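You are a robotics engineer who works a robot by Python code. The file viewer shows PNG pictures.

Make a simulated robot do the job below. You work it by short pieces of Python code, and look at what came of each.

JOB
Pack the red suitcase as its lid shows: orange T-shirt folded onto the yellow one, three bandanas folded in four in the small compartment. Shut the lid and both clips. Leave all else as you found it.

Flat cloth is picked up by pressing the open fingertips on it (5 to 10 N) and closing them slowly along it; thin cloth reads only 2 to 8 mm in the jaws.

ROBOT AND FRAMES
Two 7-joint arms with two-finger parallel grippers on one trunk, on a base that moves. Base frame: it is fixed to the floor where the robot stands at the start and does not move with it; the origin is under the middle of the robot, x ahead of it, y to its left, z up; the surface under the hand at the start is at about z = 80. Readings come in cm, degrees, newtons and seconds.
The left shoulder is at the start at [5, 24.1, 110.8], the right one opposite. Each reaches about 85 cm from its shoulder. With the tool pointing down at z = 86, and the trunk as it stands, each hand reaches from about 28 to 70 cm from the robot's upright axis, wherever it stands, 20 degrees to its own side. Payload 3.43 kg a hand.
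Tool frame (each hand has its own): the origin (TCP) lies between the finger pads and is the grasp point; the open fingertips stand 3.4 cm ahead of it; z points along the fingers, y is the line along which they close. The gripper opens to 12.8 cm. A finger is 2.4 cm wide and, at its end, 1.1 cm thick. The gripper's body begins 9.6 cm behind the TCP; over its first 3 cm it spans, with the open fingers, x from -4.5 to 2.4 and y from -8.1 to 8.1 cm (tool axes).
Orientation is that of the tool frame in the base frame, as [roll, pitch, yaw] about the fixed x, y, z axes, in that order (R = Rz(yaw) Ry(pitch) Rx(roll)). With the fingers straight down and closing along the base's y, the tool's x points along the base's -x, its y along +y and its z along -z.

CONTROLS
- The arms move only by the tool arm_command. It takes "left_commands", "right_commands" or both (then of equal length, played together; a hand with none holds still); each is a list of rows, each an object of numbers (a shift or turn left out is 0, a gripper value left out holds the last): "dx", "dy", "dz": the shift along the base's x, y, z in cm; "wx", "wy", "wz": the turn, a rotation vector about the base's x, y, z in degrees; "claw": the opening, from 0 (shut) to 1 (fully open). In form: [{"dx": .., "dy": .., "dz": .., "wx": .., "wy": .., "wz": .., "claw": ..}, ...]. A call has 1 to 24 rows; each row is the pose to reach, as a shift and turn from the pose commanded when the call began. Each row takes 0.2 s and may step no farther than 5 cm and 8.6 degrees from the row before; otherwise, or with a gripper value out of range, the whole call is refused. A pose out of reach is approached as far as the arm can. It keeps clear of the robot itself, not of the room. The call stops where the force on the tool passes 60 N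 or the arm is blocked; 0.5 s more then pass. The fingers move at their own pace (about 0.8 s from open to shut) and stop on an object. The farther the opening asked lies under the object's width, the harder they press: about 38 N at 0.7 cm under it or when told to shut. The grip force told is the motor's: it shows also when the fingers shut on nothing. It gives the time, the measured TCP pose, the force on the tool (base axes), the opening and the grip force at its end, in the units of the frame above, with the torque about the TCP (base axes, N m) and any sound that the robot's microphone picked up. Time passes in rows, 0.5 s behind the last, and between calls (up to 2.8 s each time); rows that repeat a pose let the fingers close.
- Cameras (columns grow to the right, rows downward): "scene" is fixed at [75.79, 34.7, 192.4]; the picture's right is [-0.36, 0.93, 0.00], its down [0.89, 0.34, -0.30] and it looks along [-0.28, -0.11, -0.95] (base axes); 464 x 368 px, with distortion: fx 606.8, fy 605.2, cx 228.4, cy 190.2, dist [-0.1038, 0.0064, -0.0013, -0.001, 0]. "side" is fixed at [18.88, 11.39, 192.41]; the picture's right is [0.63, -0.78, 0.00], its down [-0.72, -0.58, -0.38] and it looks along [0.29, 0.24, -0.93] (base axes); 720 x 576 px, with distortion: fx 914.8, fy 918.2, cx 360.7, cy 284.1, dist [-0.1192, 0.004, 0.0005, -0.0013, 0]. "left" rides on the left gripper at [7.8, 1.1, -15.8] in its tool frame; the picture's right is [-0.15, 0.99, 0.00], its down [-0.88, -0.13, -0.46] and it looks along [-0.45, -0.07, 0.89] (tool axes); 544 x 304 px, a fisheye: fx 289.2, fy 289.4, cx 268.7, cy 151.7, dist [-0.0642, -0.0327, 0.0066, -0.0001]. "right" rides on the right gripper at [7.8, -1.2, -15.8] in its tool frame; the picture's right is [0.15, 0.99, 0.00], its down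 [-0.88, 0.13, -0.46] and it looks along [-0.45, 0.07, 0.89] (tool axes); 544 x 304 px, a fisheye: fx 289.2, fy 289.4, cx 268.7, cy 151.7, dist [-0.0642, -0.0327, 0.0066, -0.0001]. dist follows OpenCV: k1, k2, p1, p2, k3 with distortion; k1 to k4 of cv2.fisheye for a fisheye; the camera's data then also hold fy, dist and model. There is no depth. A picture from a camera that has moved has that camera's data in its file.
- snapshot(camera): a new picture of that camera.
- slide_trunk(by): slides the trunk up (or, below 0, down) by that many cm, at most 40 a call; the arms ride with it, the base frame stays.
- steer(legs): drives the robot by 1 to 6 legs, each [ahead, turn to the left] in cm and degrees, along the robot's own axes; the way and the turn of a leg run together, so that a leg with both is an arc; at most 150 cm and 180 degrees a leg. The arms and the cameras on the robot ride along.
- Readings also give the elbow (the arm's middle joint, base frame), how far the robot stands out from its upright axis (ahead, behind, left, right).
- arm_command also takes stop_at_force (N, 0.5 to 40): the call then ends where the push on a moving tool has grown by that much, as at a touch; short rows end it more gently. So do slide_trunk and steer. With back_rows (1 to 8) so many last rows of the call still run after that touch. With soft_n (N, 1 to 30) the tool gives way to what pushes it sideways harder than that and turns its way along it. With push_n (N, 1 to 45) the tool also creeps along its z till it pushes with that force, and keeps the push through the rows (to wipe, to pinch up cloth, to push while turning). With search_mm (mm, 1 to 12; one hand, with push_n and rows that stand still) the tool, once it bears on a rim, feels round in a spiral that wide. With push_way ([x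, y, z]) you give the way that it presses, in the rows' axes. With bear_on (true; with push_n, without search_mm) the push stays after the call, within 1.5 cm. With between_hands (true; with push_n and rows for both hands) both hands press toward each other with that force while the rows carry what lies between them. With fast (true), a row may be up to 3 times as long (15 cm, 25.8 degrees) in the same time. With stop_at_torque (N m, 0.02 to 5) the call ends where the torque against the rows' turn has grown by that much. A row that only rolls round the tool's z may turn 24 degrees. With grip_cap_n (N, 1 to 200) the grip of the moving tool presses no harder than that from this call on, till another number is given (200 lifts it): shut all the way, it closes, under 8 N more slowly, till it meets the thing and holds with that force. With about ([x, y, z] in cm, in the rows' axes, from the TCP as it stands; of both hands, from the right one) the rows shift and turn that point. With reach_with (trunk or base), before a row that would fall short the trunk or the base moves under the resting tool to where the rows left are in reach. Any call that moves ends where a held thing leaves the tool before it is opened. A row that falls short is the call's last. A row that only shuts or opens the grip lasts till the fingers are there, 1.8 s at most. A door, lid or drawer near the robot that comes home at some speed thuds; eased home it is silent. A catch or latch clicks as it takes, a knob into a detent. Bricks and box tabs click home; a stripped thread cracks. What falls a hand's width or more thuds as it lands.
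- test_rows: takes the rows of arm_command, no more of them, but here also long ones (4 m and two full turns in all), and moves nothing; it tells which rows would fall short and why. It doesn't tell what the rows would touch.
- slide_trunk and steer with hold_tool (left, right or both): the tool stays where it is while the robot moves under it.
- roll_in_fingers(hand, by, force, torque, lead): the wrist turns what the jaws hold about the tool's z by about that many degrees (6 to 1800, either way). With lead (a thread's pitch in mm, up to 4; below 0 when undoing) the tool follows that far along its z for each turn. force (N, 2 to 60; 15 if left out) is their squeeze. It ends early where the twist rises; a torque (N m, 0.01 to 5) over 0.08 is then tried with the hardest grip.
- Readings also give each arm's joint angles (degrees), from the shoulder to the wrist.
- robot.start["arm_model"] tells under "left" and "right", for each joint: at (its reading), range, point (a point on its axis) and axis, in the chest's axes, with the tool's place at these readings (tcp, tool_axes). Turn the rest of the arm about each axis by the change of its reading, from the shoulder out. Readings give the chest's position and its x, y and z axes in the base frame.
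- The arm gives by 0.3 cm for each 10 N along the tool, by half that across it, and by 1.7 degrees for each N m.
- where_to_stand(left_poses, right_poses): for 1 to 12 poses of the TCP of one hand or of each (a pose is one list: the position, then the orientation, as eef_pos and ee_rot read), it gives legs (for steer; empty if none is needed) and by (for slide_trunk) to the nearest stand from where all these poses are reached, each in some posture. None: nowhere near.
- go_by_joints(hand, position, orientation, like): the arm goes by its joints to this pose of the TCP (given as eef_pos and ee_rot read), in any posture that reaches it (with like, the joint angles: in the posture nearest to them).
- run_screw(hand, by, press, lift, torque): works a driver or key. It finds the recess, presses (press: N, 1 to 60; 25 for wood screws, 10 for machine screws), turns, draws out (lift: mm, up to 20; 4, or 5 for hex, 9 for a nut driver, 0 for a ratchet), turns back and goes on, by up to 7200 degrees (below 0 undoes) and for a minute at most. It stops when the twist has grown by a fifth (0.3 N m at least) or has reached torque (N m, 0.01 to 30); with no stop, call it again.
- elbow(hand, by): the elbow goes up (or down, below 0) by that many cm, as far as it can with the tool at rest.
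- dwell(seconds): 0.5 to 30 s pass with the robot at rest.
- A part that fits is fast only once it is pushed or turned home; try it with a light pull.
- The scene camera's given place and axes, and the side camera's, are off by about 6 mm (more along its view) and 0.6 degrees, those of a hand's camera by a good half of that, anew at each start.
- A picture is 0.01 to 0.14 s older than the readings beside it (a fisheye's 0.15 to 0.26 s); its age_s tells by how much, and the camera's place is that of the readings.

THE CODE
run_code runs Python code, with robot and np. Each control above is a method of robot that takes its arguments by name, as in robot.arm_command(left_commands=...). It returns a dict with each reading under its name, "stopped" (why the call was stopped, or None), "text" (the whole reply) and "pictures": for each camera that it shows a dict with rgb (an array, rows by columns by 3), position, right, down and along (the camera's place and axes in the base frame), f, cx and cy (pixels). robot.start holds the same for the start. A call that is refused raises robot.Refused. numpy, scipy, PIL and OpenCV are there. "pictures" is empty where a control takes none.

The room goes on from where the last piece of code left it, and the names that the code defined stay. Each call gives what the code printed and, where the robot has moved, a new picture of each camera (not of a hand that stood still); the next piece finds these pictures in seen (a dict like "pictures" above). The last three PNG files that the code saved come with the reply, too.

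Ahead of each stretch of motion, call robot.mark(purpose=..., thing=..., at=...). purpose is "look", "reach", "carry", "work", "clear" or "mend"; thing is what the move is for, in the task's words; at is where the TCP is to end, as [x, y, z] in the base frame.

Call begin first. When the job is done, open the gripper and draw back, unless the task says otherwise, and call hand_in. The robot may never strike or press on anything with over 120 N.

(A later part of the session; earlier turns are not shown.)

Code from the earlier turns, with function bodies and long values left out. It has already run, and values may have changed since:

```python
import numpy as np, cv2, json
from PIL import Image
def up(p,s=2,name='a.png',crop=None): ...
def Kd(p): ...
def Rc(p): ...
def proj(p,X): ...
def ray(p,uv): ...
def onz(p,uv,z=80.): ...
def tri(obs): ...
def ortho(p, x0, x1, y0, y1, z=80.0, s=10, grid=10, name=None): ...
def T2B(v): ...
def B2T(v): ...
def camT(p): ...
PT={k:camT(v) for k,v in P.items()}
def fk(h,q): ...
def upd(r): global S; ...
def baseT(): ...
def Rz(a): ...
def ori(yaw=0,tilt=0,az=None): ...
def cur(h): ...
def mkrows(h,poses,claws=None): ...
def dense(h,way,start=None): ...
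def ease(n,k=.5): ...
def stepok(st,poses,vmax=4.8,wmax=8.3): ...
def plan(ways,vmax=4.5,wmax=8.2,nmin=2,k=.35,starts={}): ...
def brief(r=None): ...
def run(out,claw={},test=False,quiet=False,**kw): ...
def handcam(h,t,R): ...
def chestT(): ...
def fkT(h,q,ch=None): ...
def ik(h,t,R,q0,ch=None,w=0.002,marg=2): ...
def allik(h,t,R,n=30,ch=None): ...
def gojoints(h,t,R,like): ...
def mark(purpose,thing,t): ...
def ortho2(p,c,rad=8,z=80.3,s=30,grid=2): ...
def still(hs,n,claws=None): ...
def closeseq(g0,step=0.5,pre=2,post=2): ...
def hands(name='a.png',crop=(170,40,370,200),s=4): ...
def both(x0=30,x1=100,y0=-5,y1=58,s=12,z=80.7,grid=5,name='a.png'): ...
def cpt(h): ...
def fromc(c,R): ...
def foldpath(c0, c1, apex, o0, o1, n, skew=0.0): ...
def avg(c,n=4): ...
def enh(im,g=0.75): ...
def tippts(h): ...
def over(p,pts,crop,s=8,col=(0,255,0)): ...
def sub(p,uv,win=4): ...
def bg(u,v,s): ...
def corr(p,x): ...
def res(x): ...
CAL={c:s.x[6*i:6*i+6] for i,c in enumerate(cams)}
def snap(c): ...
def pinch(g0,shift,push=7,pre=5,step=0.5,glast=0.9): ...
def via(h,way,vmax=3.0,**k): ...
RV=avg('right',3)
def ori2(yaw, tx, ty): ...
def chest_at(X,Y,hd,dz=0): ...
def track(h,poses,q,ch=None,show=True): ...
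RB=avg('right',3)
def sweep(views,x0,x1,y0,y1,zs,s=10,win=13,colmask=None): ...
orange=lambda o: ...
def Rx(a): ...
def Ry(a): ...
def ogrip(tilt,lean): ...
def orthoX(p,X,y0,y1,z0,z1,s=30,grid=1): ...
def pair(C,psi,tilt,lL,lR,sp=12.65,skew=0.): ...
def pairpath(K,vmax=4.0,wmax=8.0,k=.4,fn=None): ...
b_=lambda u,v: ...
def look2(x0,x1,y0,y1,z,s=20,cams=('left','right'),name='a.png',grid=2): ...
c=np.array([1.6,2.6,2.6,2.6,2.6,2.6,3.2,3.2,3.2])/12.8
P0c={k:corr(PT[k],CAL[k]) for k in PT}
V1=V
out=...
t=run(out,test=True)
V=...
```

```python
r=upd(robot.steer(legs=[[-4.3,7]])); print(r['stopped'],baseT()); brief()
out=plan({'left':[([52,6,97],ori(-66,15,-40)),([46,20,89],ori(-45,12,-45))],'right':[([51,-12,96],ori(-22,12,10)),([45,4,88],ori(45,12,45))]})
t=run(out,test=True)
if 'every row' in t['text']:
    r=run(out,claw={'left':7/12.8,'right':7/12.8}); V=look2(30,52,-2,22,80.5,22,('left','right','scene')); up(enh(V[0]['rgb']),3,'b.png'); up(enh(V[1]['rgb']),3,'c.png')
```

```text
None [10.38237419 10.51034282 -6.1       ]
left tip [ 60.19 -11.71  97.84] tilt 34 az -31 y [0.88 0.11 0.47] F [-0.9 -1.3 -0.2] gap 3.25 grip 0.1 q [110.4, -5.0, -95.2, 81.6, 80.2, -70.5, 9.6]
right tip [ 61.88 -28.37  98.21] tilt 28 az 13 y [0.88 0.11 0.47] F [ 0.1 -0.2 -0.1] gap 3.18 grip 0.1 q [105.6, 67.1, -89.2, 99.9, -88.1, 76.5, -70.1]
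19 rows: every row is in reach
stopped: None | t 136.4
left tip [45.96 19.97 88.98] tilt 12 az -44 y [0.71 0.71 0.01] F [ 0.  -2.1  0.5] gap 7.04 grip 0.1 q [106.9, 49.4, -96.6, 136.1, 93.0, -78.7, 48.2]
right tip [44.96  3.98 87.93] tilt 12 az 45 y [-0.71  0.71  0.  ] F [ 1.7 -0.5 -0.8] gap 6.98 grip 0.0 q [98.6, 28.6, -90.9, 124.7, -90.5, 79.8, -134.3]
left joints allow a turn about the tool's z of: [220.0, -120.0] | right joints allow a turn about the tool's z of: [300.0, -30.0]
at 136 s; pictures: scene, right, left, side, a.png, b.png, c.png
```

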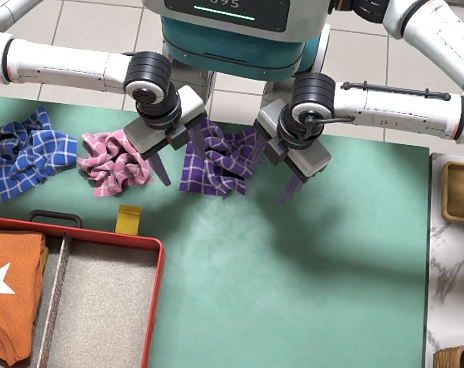

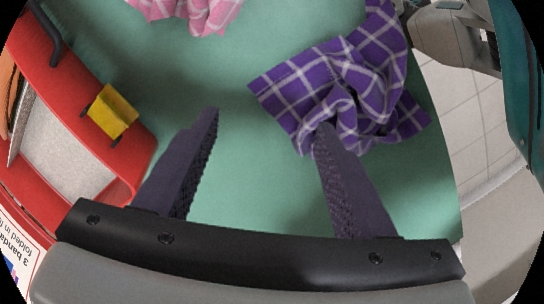

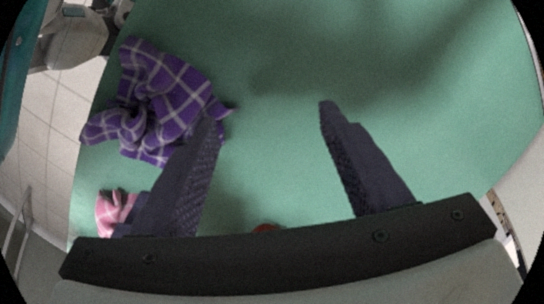

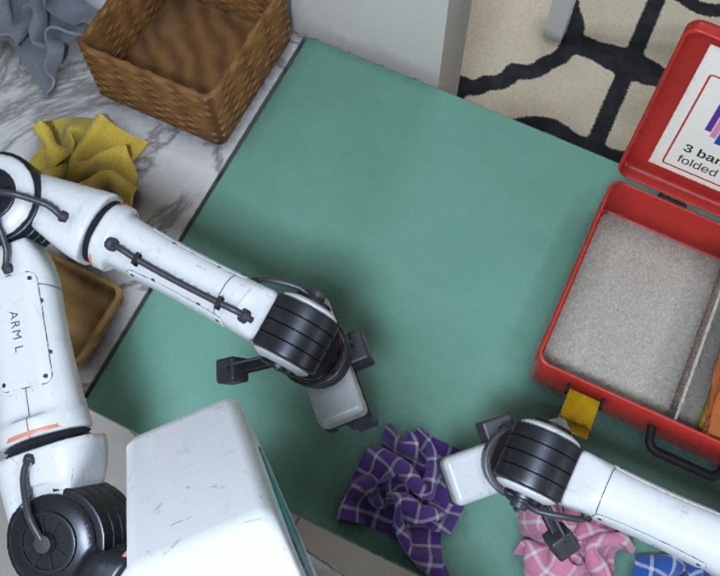

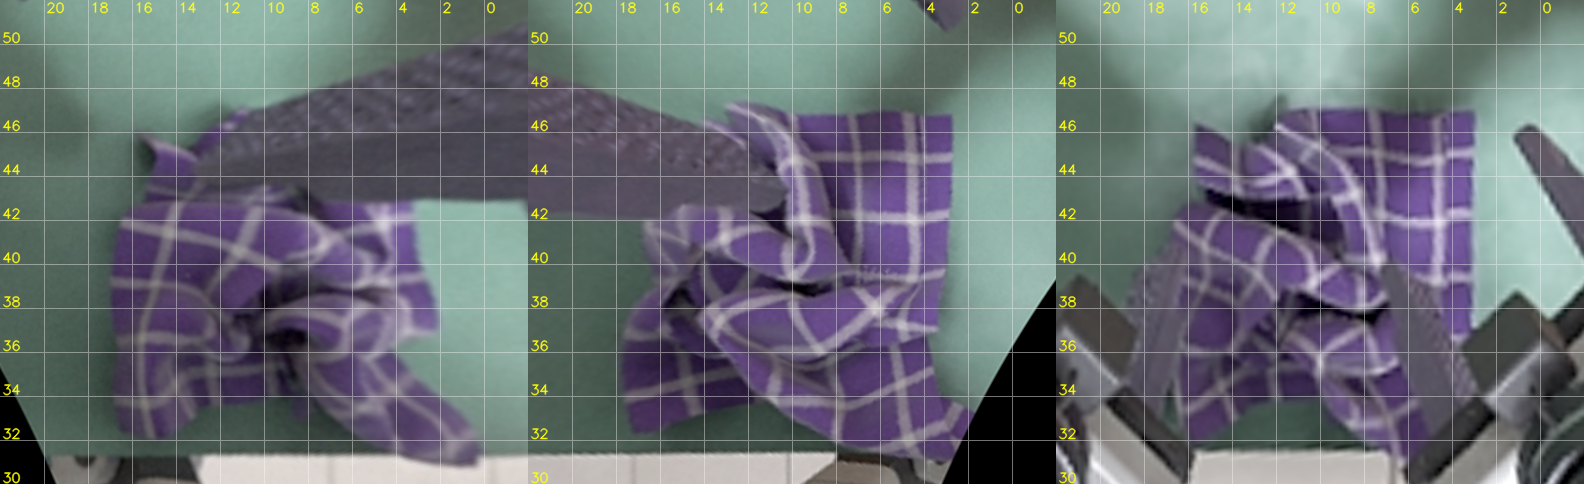

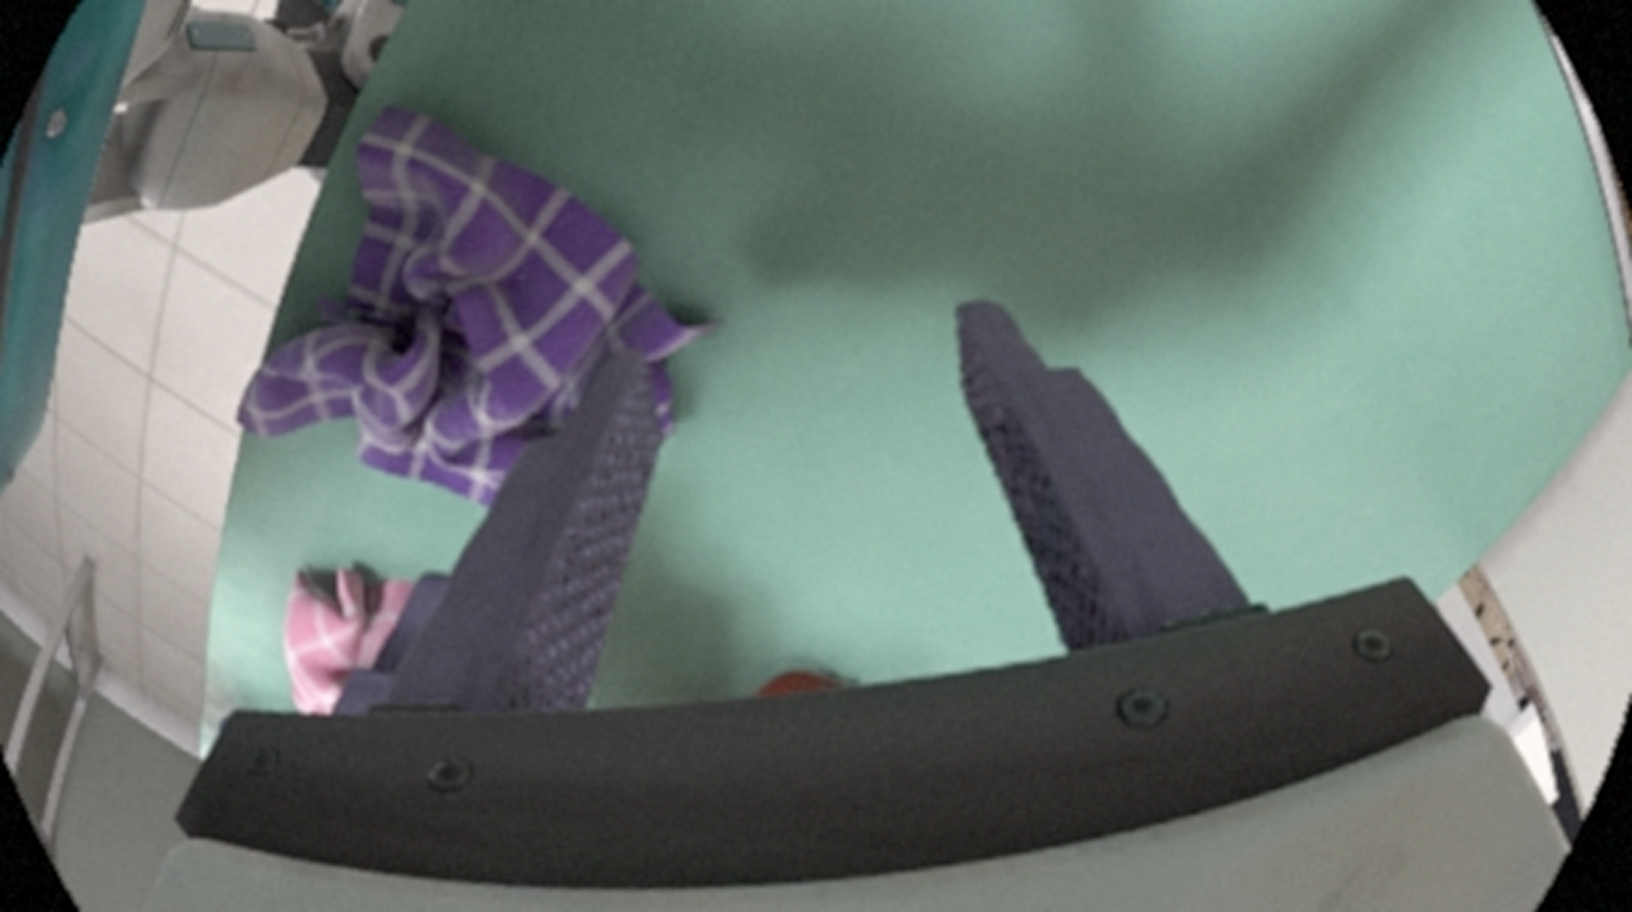

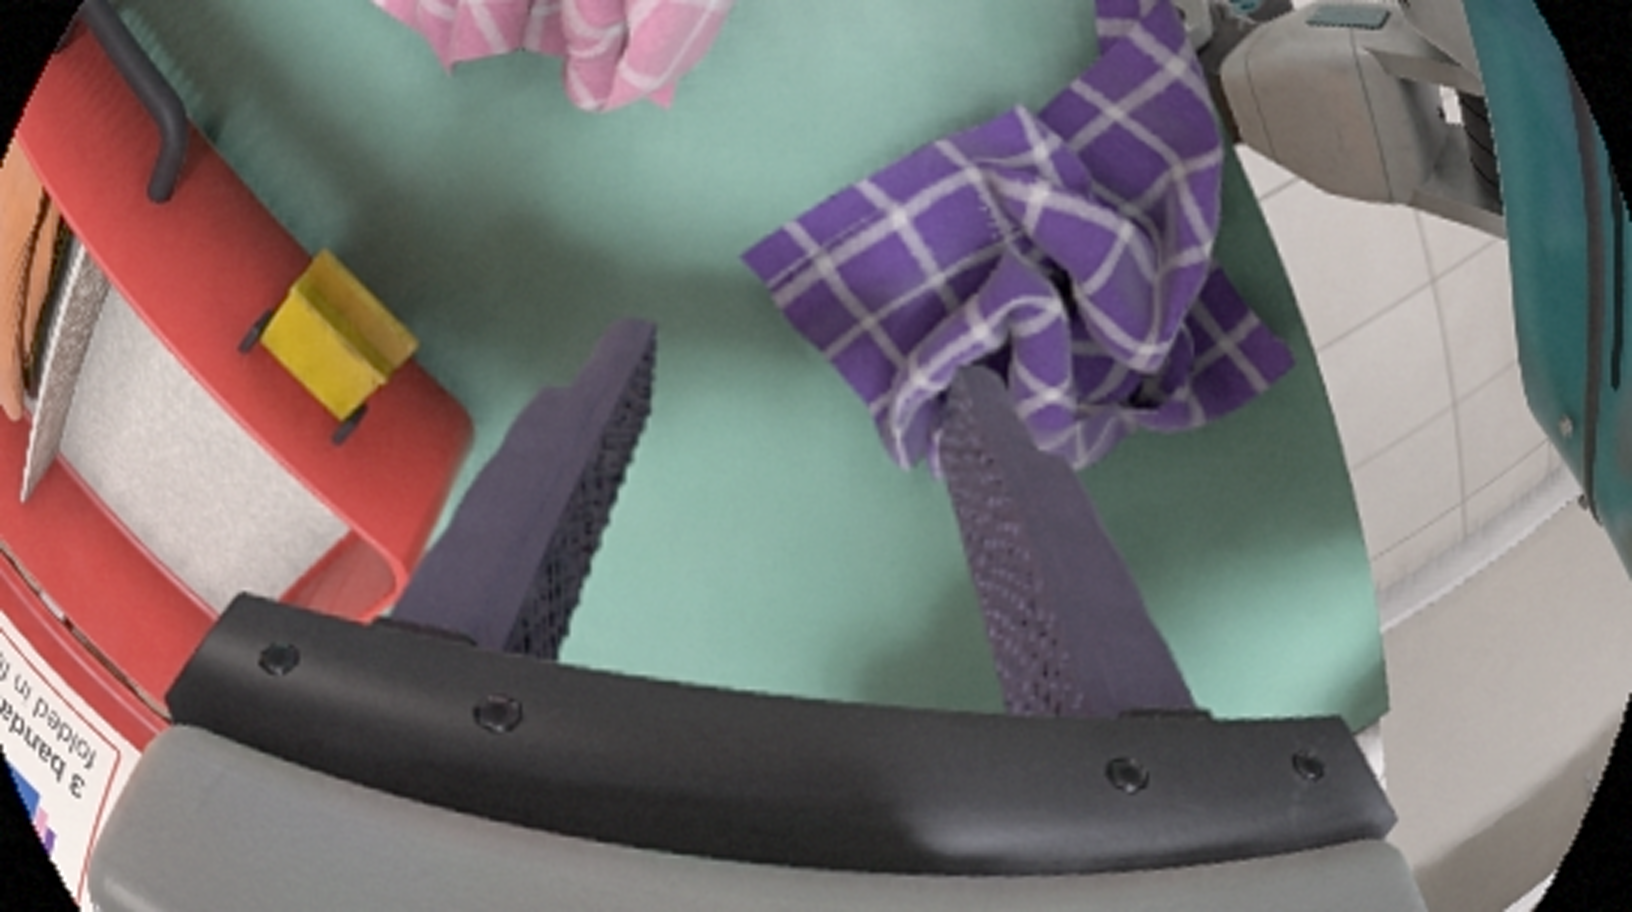

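```python
out=plan({'left':[([45,14.2,85],ori(-10,3,90)),([44.9,13.8,83.3],ori(0,3,-90))],'right':[([46,-2.5,87],ori(45,10,45))]})
t=run(out,test=True)
r=run(out,claw={'left':2.6/12.8,'right':2.8/12.8}); V=look2(38,52,6,20,80.6,36,('left','right','side'),grid=1); up(enh(V[0]['rgb']),6,'b.png',(160,20,380,170))
```

```text
8 rows: every row is in reach
stopped: None | t 138.4
left tip [44.91 13.79 83.33] tilt 3 az -90 y [-0.    1.   -0.06] F [-0.8 -0.5  1. ] gap 2.57 grip 0.0 q [101.1, 30.2, -102.2, 122.5, 94.2, -76.3, 97.4]
right tip [46.07 -2.55 87.06] tilt 10 az 44 y [-0.71  0.71 -0.  ] F [ 0.  -0.7 -1.4] gap 2.83 grip 0.0 q [98.5, 39.9, -92.9, 125.8, -89.0, 80.1, -145.0]
left joints allow a turn about the tool's z of: [270.0, -70.0] | right joints allow a turn about the tool's z of: [310.0, -20.0]
at 138 s; pictures: scene, right, left, side, a.png, b.png
```

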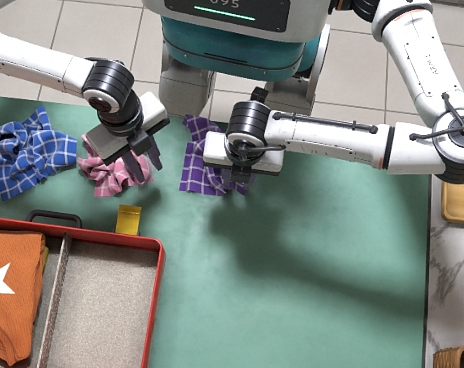

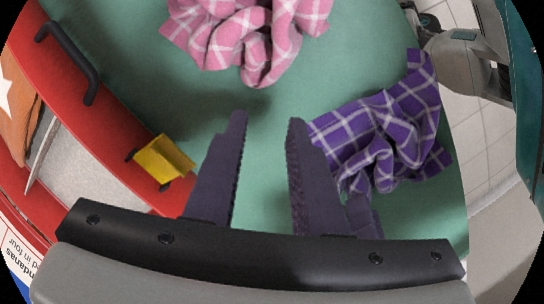

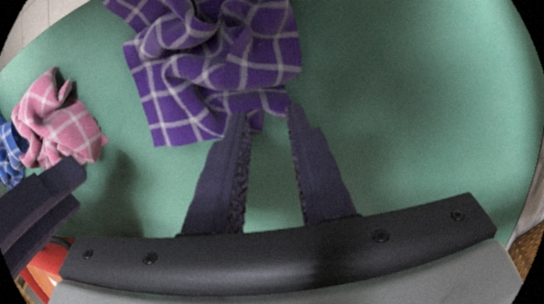

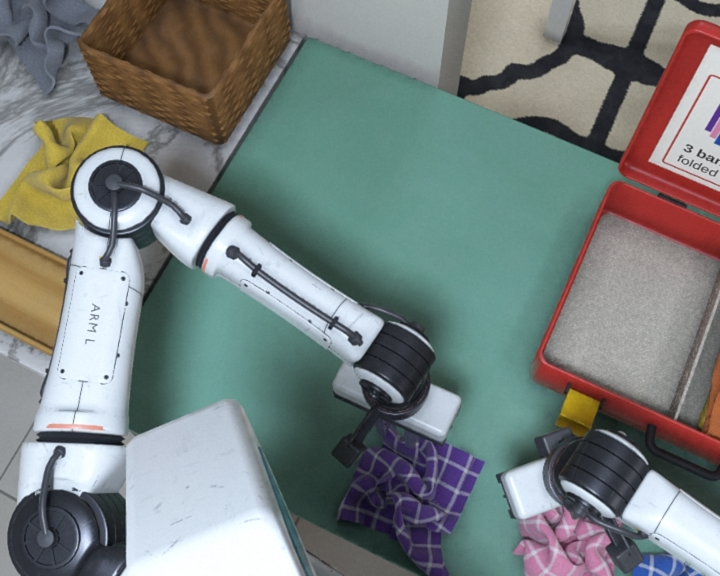

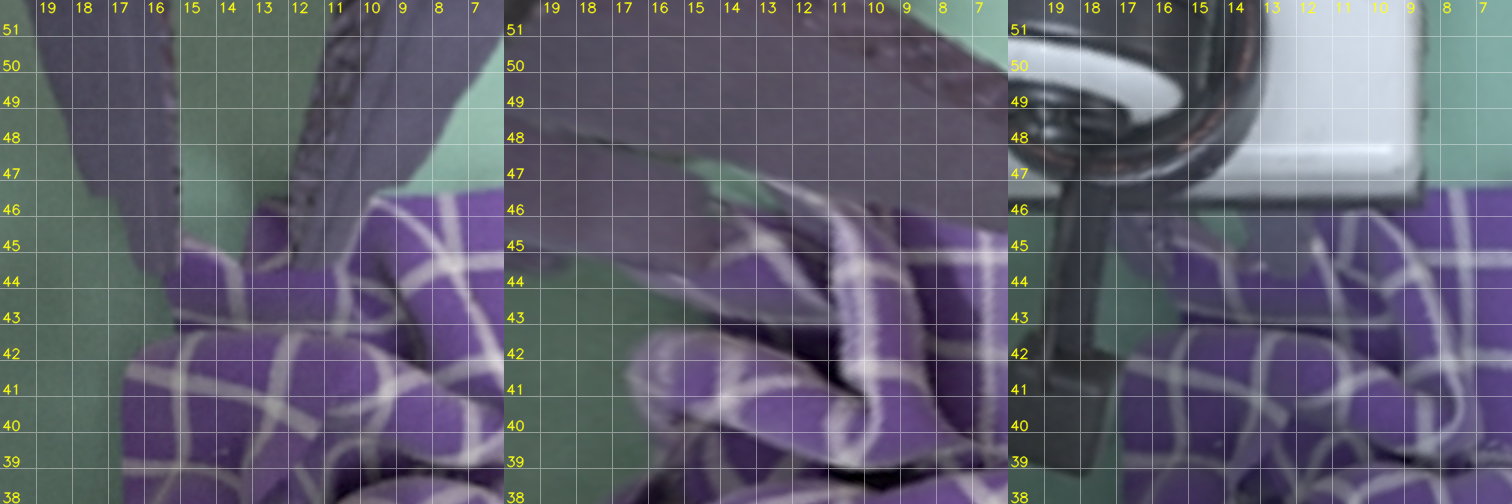

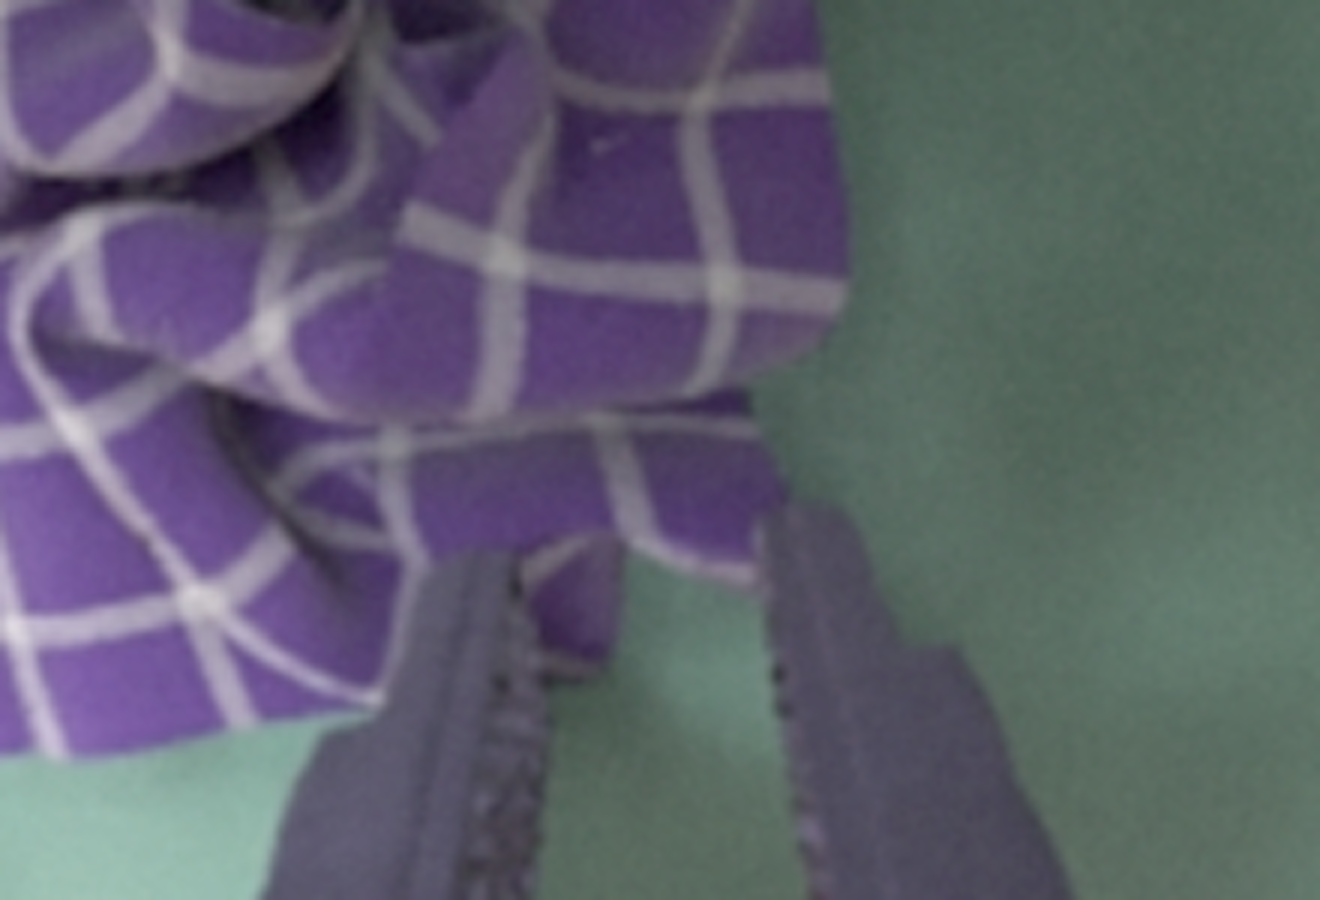

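```python
out=plan({'left':[([45.2,14.6,83.2],ori(-75,0)),([45.25,14.7,82.4],ori(-90,0))]},wmax=8.4,k=.1)
r=run(out,claw={'left':2.6/12.8},quiet=True); L=avg('left',3)
Image.fromarray(enh(np.hstack([ortho(L,38,52,6,20,z=z,s=36,grid=1) for z in(80.2,81.2)]))).save('a.png'); up(enh(L['rgb']),6,'b.png',(160,20,380,170)); brief(r)
```

```text
stopped: None | t 141.3
left tip [45.31 14.71 82.35] tilt 0 az 180 y [ 1.   -0.01 -0.01] F [-1.  -1.4  1. ] gap 2.57 grip 0.1 q [98.7, 29.2, -101.7, 120.7, 93.1, -79.8, 6.4]
right tip [46.07 -2.52 87.07] tilt 10 az 44 y [-0.71  0.71 -0.  ] F [ 1.1 -0.1 -0.8] gap 2.83 grip 0.0 q [98.5, 39.9, -92.9, 125.8, -89.0, 80.1, -144.9]
left joints allow a turn about the tool's z of: [170.0, -190.0]
at 141 s; pictures: scene, left, side, a.png, b.png
```

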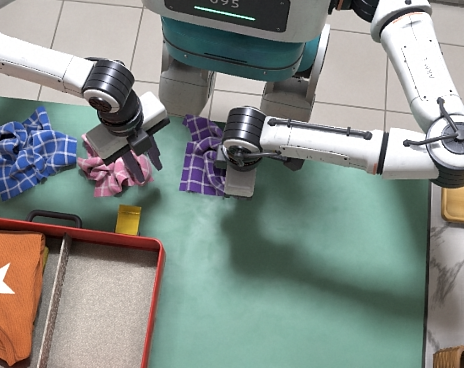

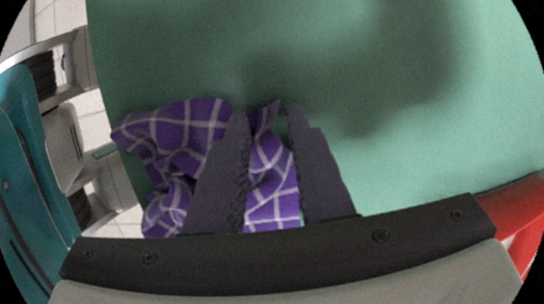

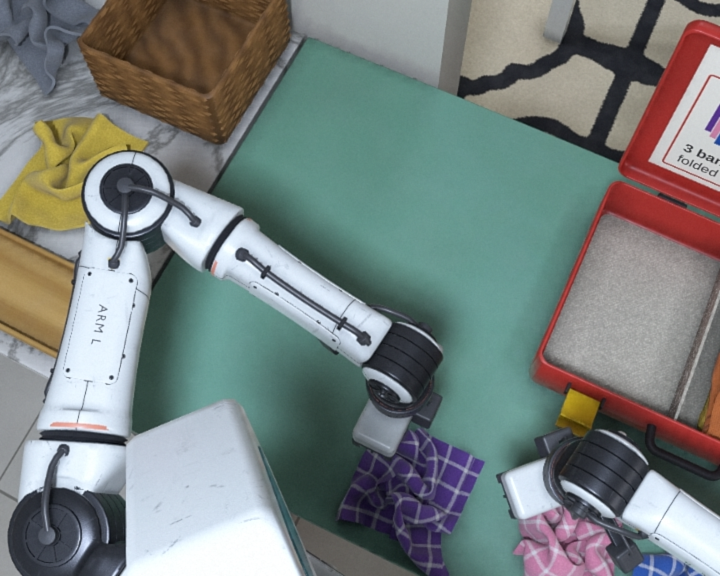

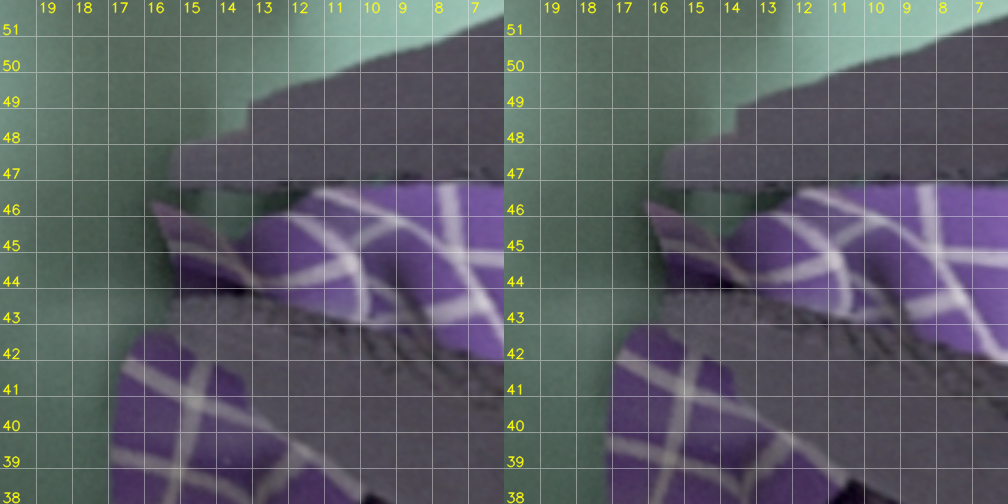

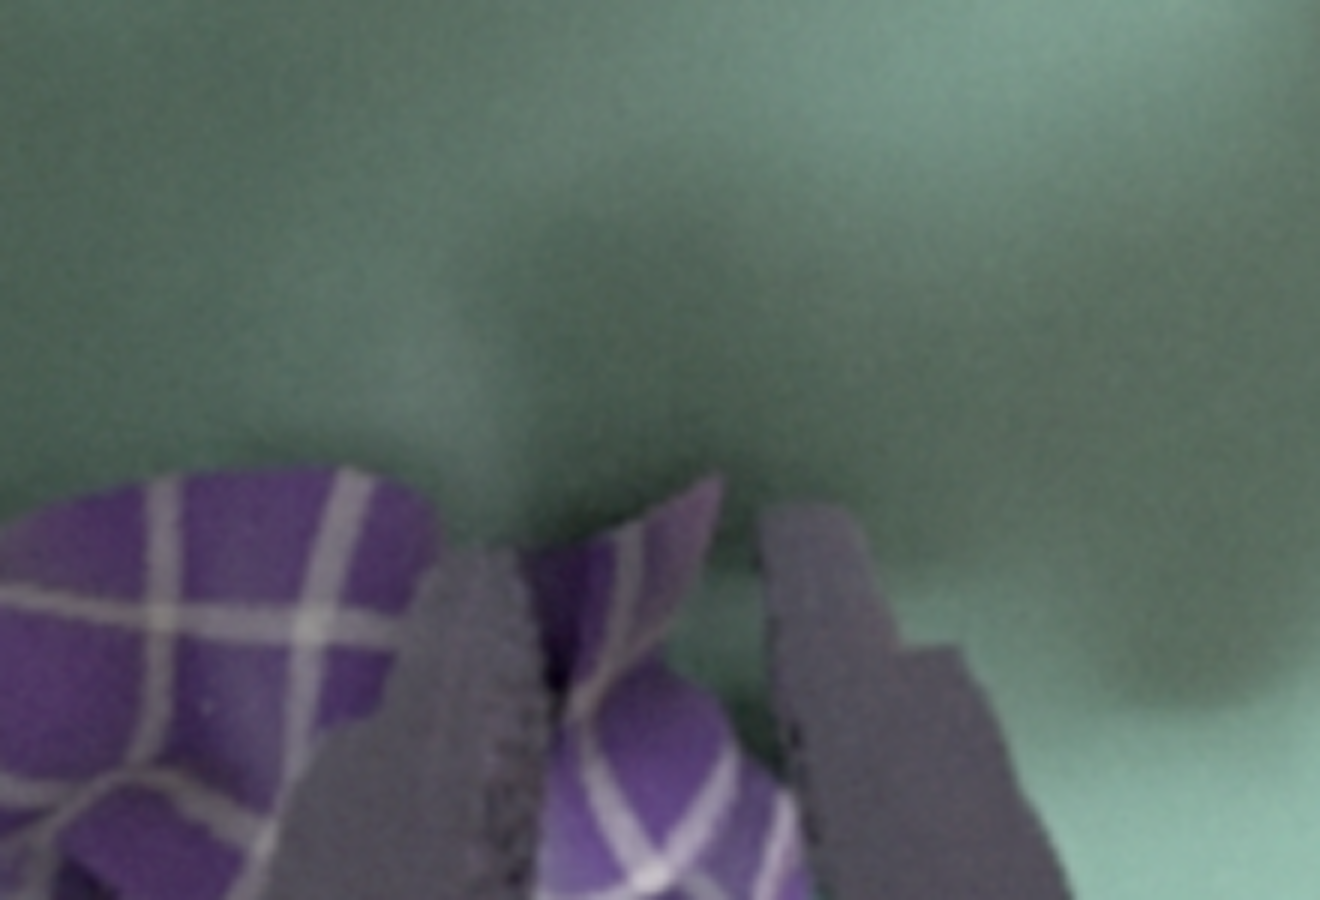

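```python
mark('work','purple bandana (take two corners and spread)',[45,14.7,80.3])
r=run(plan({'left':[([45.25,14.75,80.7],ori(-90,0))]},vmax=1.0),quiet=True)
r=pinch({'left':2.6},{'left':[-0.3,0,0]},push=6,pre=4)
up(enh(avg('left',2)['rgb']),6,'b.png',(160,20,380,170))
```

```text
stopped: None | t 145.4
left tip [44.95 14.72 80.14] tilt 1 az 22 y [ 1.   -0.    0.01] F [1.4 0.2 6.8] gap 0.2 grip 37.8 q [96.3, 28.5, -103.6, 121.5, 88.8, -78.3, 8.7]
right tip [46.05 -2.52 87.07] tilt 10 az 44 y [-0.71  0.71 -0.  ] F [ 1.1  0.  -0.9] gap 2.83 grip 0.2 q [98.5, 39.9, -93.0, 125.8, -89.1, 80.1, -144.9]
left joints allow a turn about the tool's z of: [180.0, -160.0]
at 145 s; pictures: scene, left, side, b.png
```

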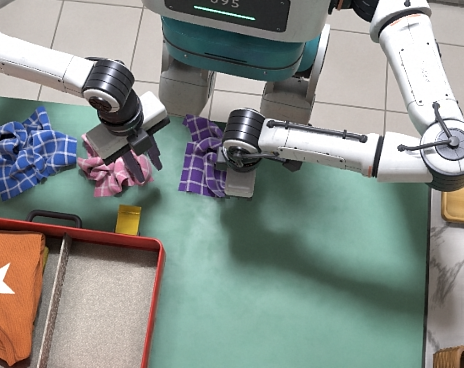

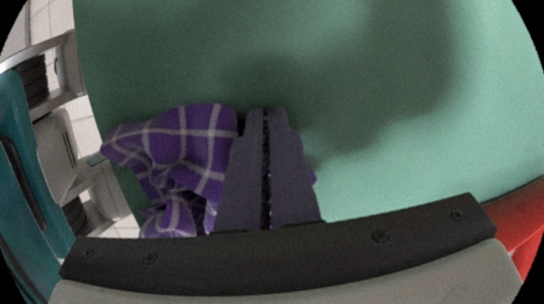

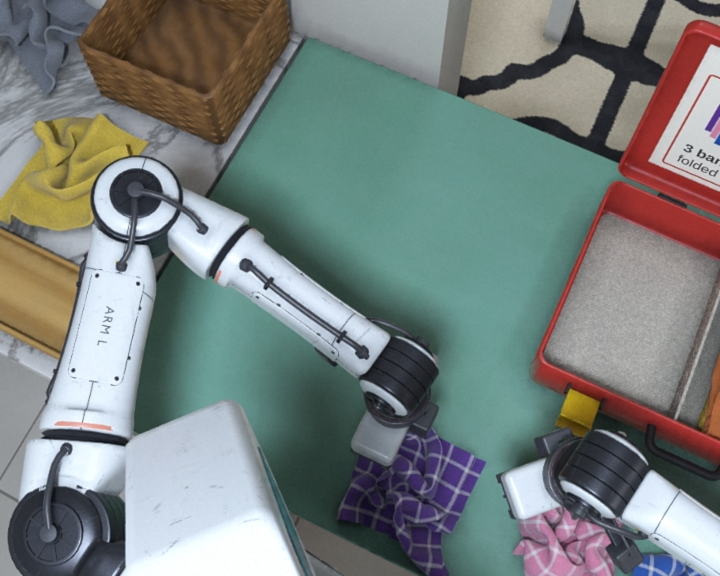

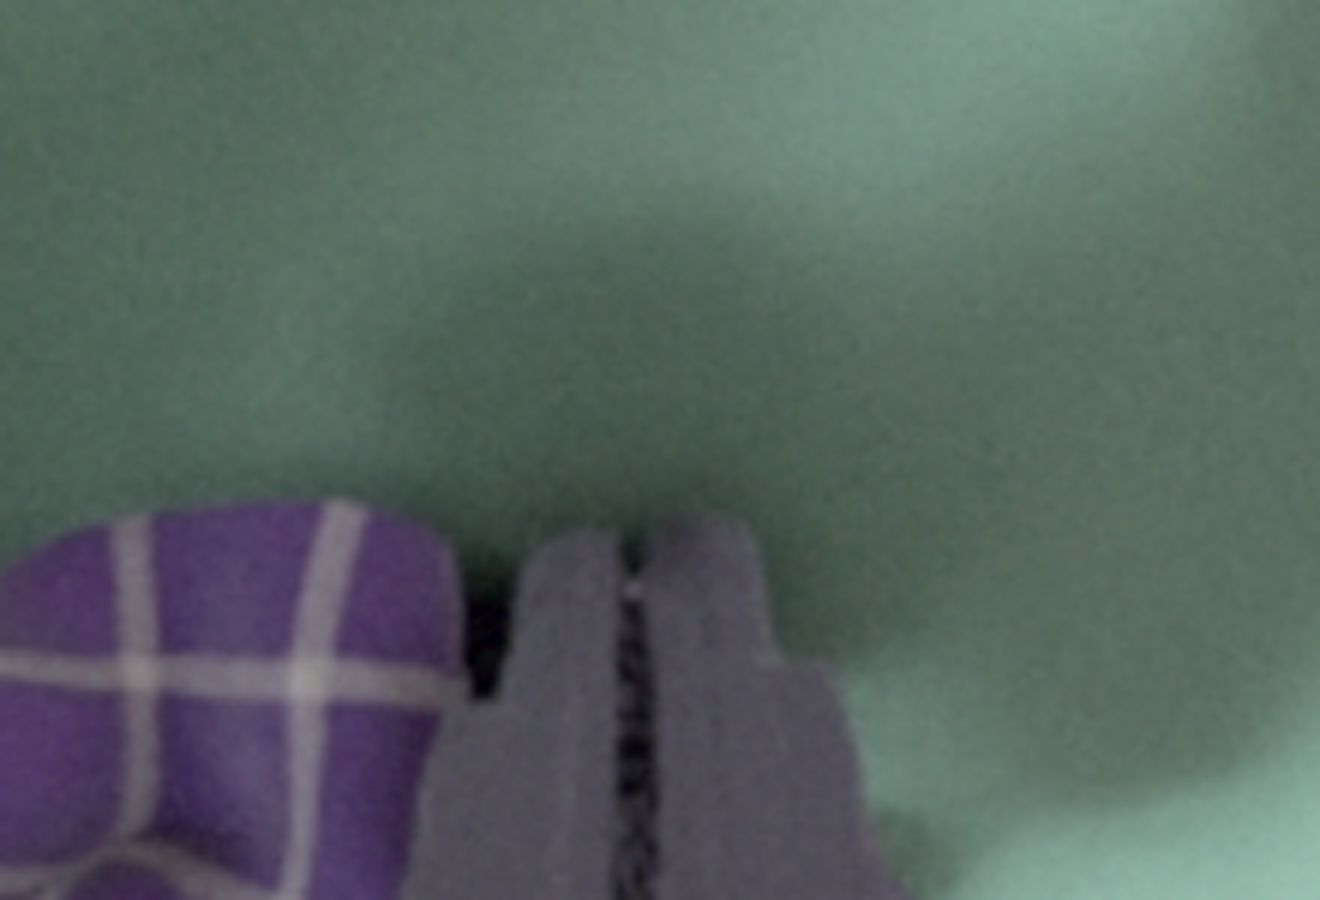

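```python
out=plan({'left':[([45.8,17,82.5],ori(-90,0)),([48,23.5,83],ori(-90,0))],'right':[([45.6,0.5,86],ori(45,6,45)),([45,4.8,83],ori(45,0))]},vmax=2.0)
t=run(out,test=True)
r=run(out); V=look2(30,54,-2,28,80.3,18,('left','right','scene')); up(enh(V[1]['rgb']),3,'b.png')
```

```text
6 rows: every row is in reach
stopped: None | t 147.1
left tip [47.95 23.59 82.72] tilt 0 az 180 y [ 1. -0. -0.] F [ 0.8 -1.6 -0.3] gap 0.2 grip 38.2 q [100.0, 47.1, -103.4, 124.6, 92.3, -81.2, -7.2]
right tip [44.95  4.82 82.97] tilt 0 az -135 y [-0.71  0.7  -0.  ] F [-0.7 -4.  -0.2] gap 2.83 grip 0.2 q [94.9, 17.8, -96.4, 111.8, -87.4, 83.9, -138.0]
left joints allow a turn about the tool's z of: [160.0, -180.0] | right joints allow a turn about the tool's z of: [310.0, -30.0]
at 147 s; pictures: scene, right, left, side, a.png, b.png
```

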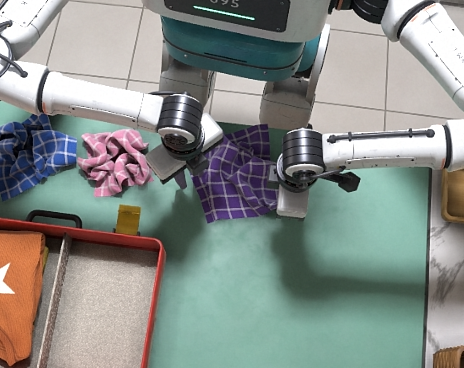

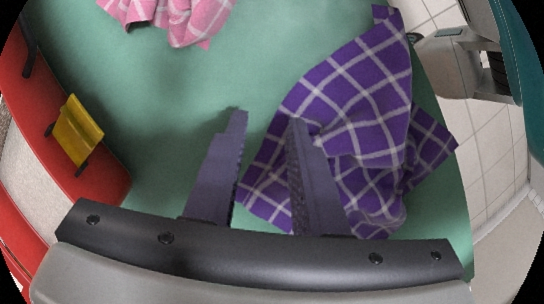

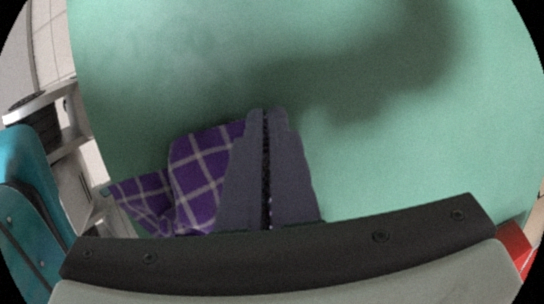

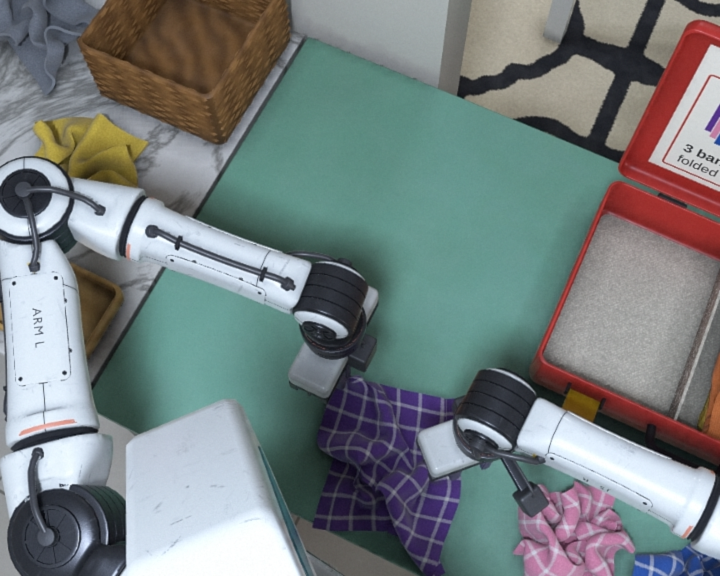

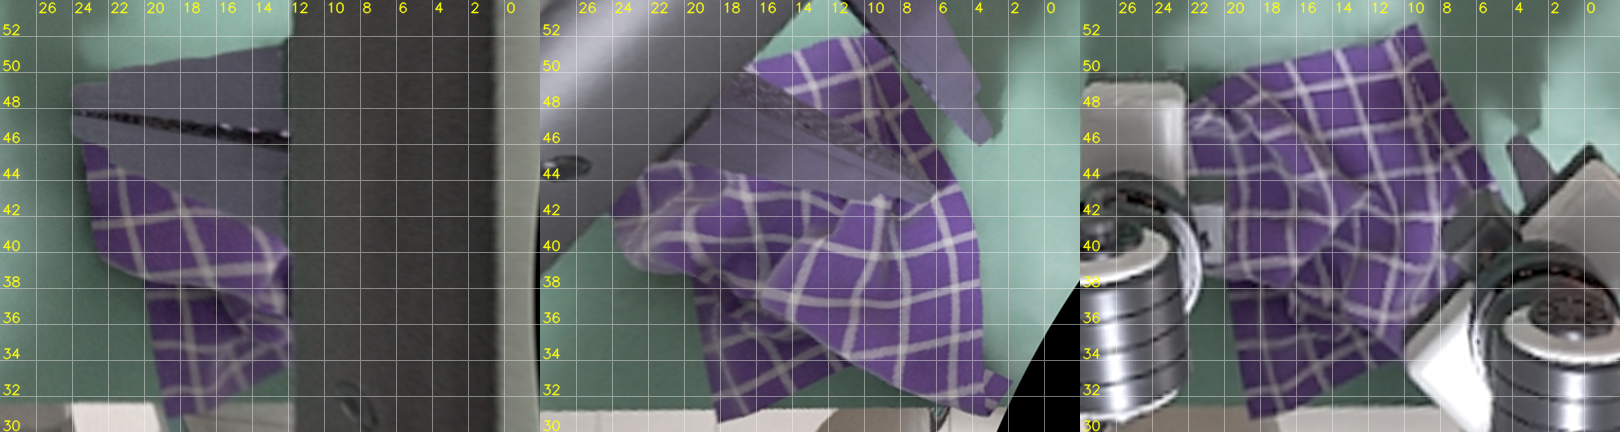

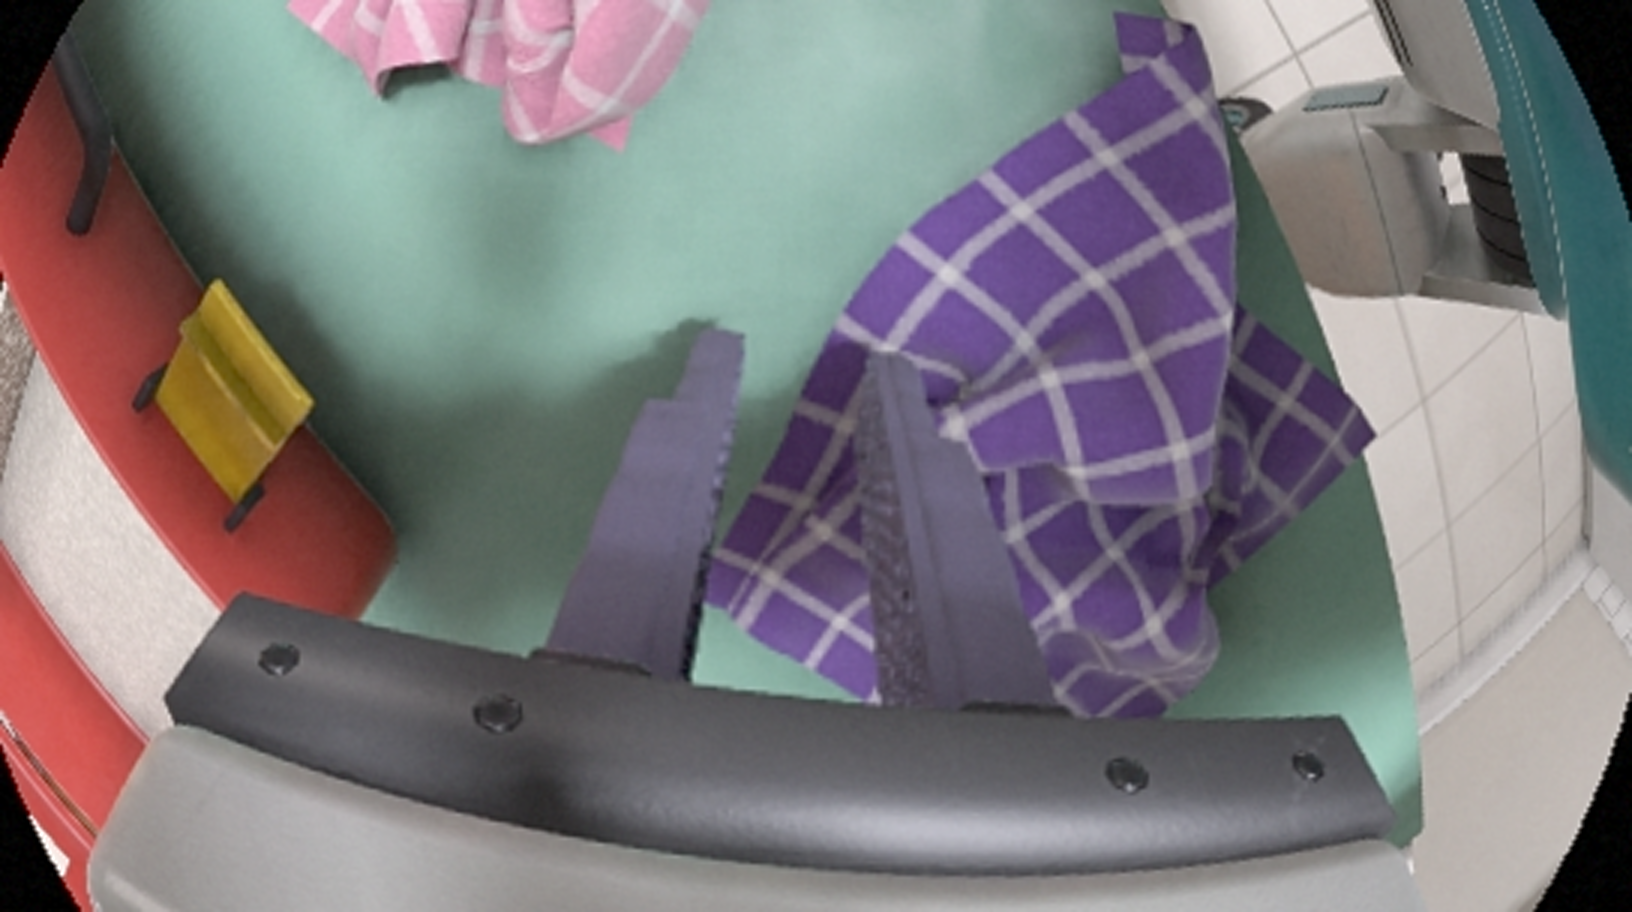

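```python
out=plan({'left':[([48.1,23.8,82.7],ori(-90,18,-90))],'right':[([48,8,84],ori(42,0)),([50.6,11,82.3],ori(40,0))]},vmax=2.5)
t=run(out,test=True)
r=run(out); V=look2(42,58,4,24,80.2,30,('right','scene'),grid=1); up(enh(V[0]['rgb']),3,'b.png')
```

```text
4 rows: every row is in reach
stopped: None | t 148.4
left tip [48.06 23.81 82.77] tilt 18 az -90 y [ 1.  0. -0.] F [-0.5 -0.8  1.6] gap 0.2 grip 38.0 q [94.4, 65.1, -100.1, 127.9, 94.8, -66.9, -22.5]
right tip [50.64 11.   82.28] tilt 0 az 130 y [-0.64  0.77  0.01] F [-1.1 -1.   0.2] gap 2.83 grip 0.1 q [93.0, 5.0, -96.0, 91.1, -86.9, 84.1, -140.5]
left joints allow a turn about the tool's z of: [150.0, -190.0] | right joints allow a turn about the tool's z of: [330.0, -30.0]
at 148 s; pictures: scene, right, left, side, a.png, b.png
```

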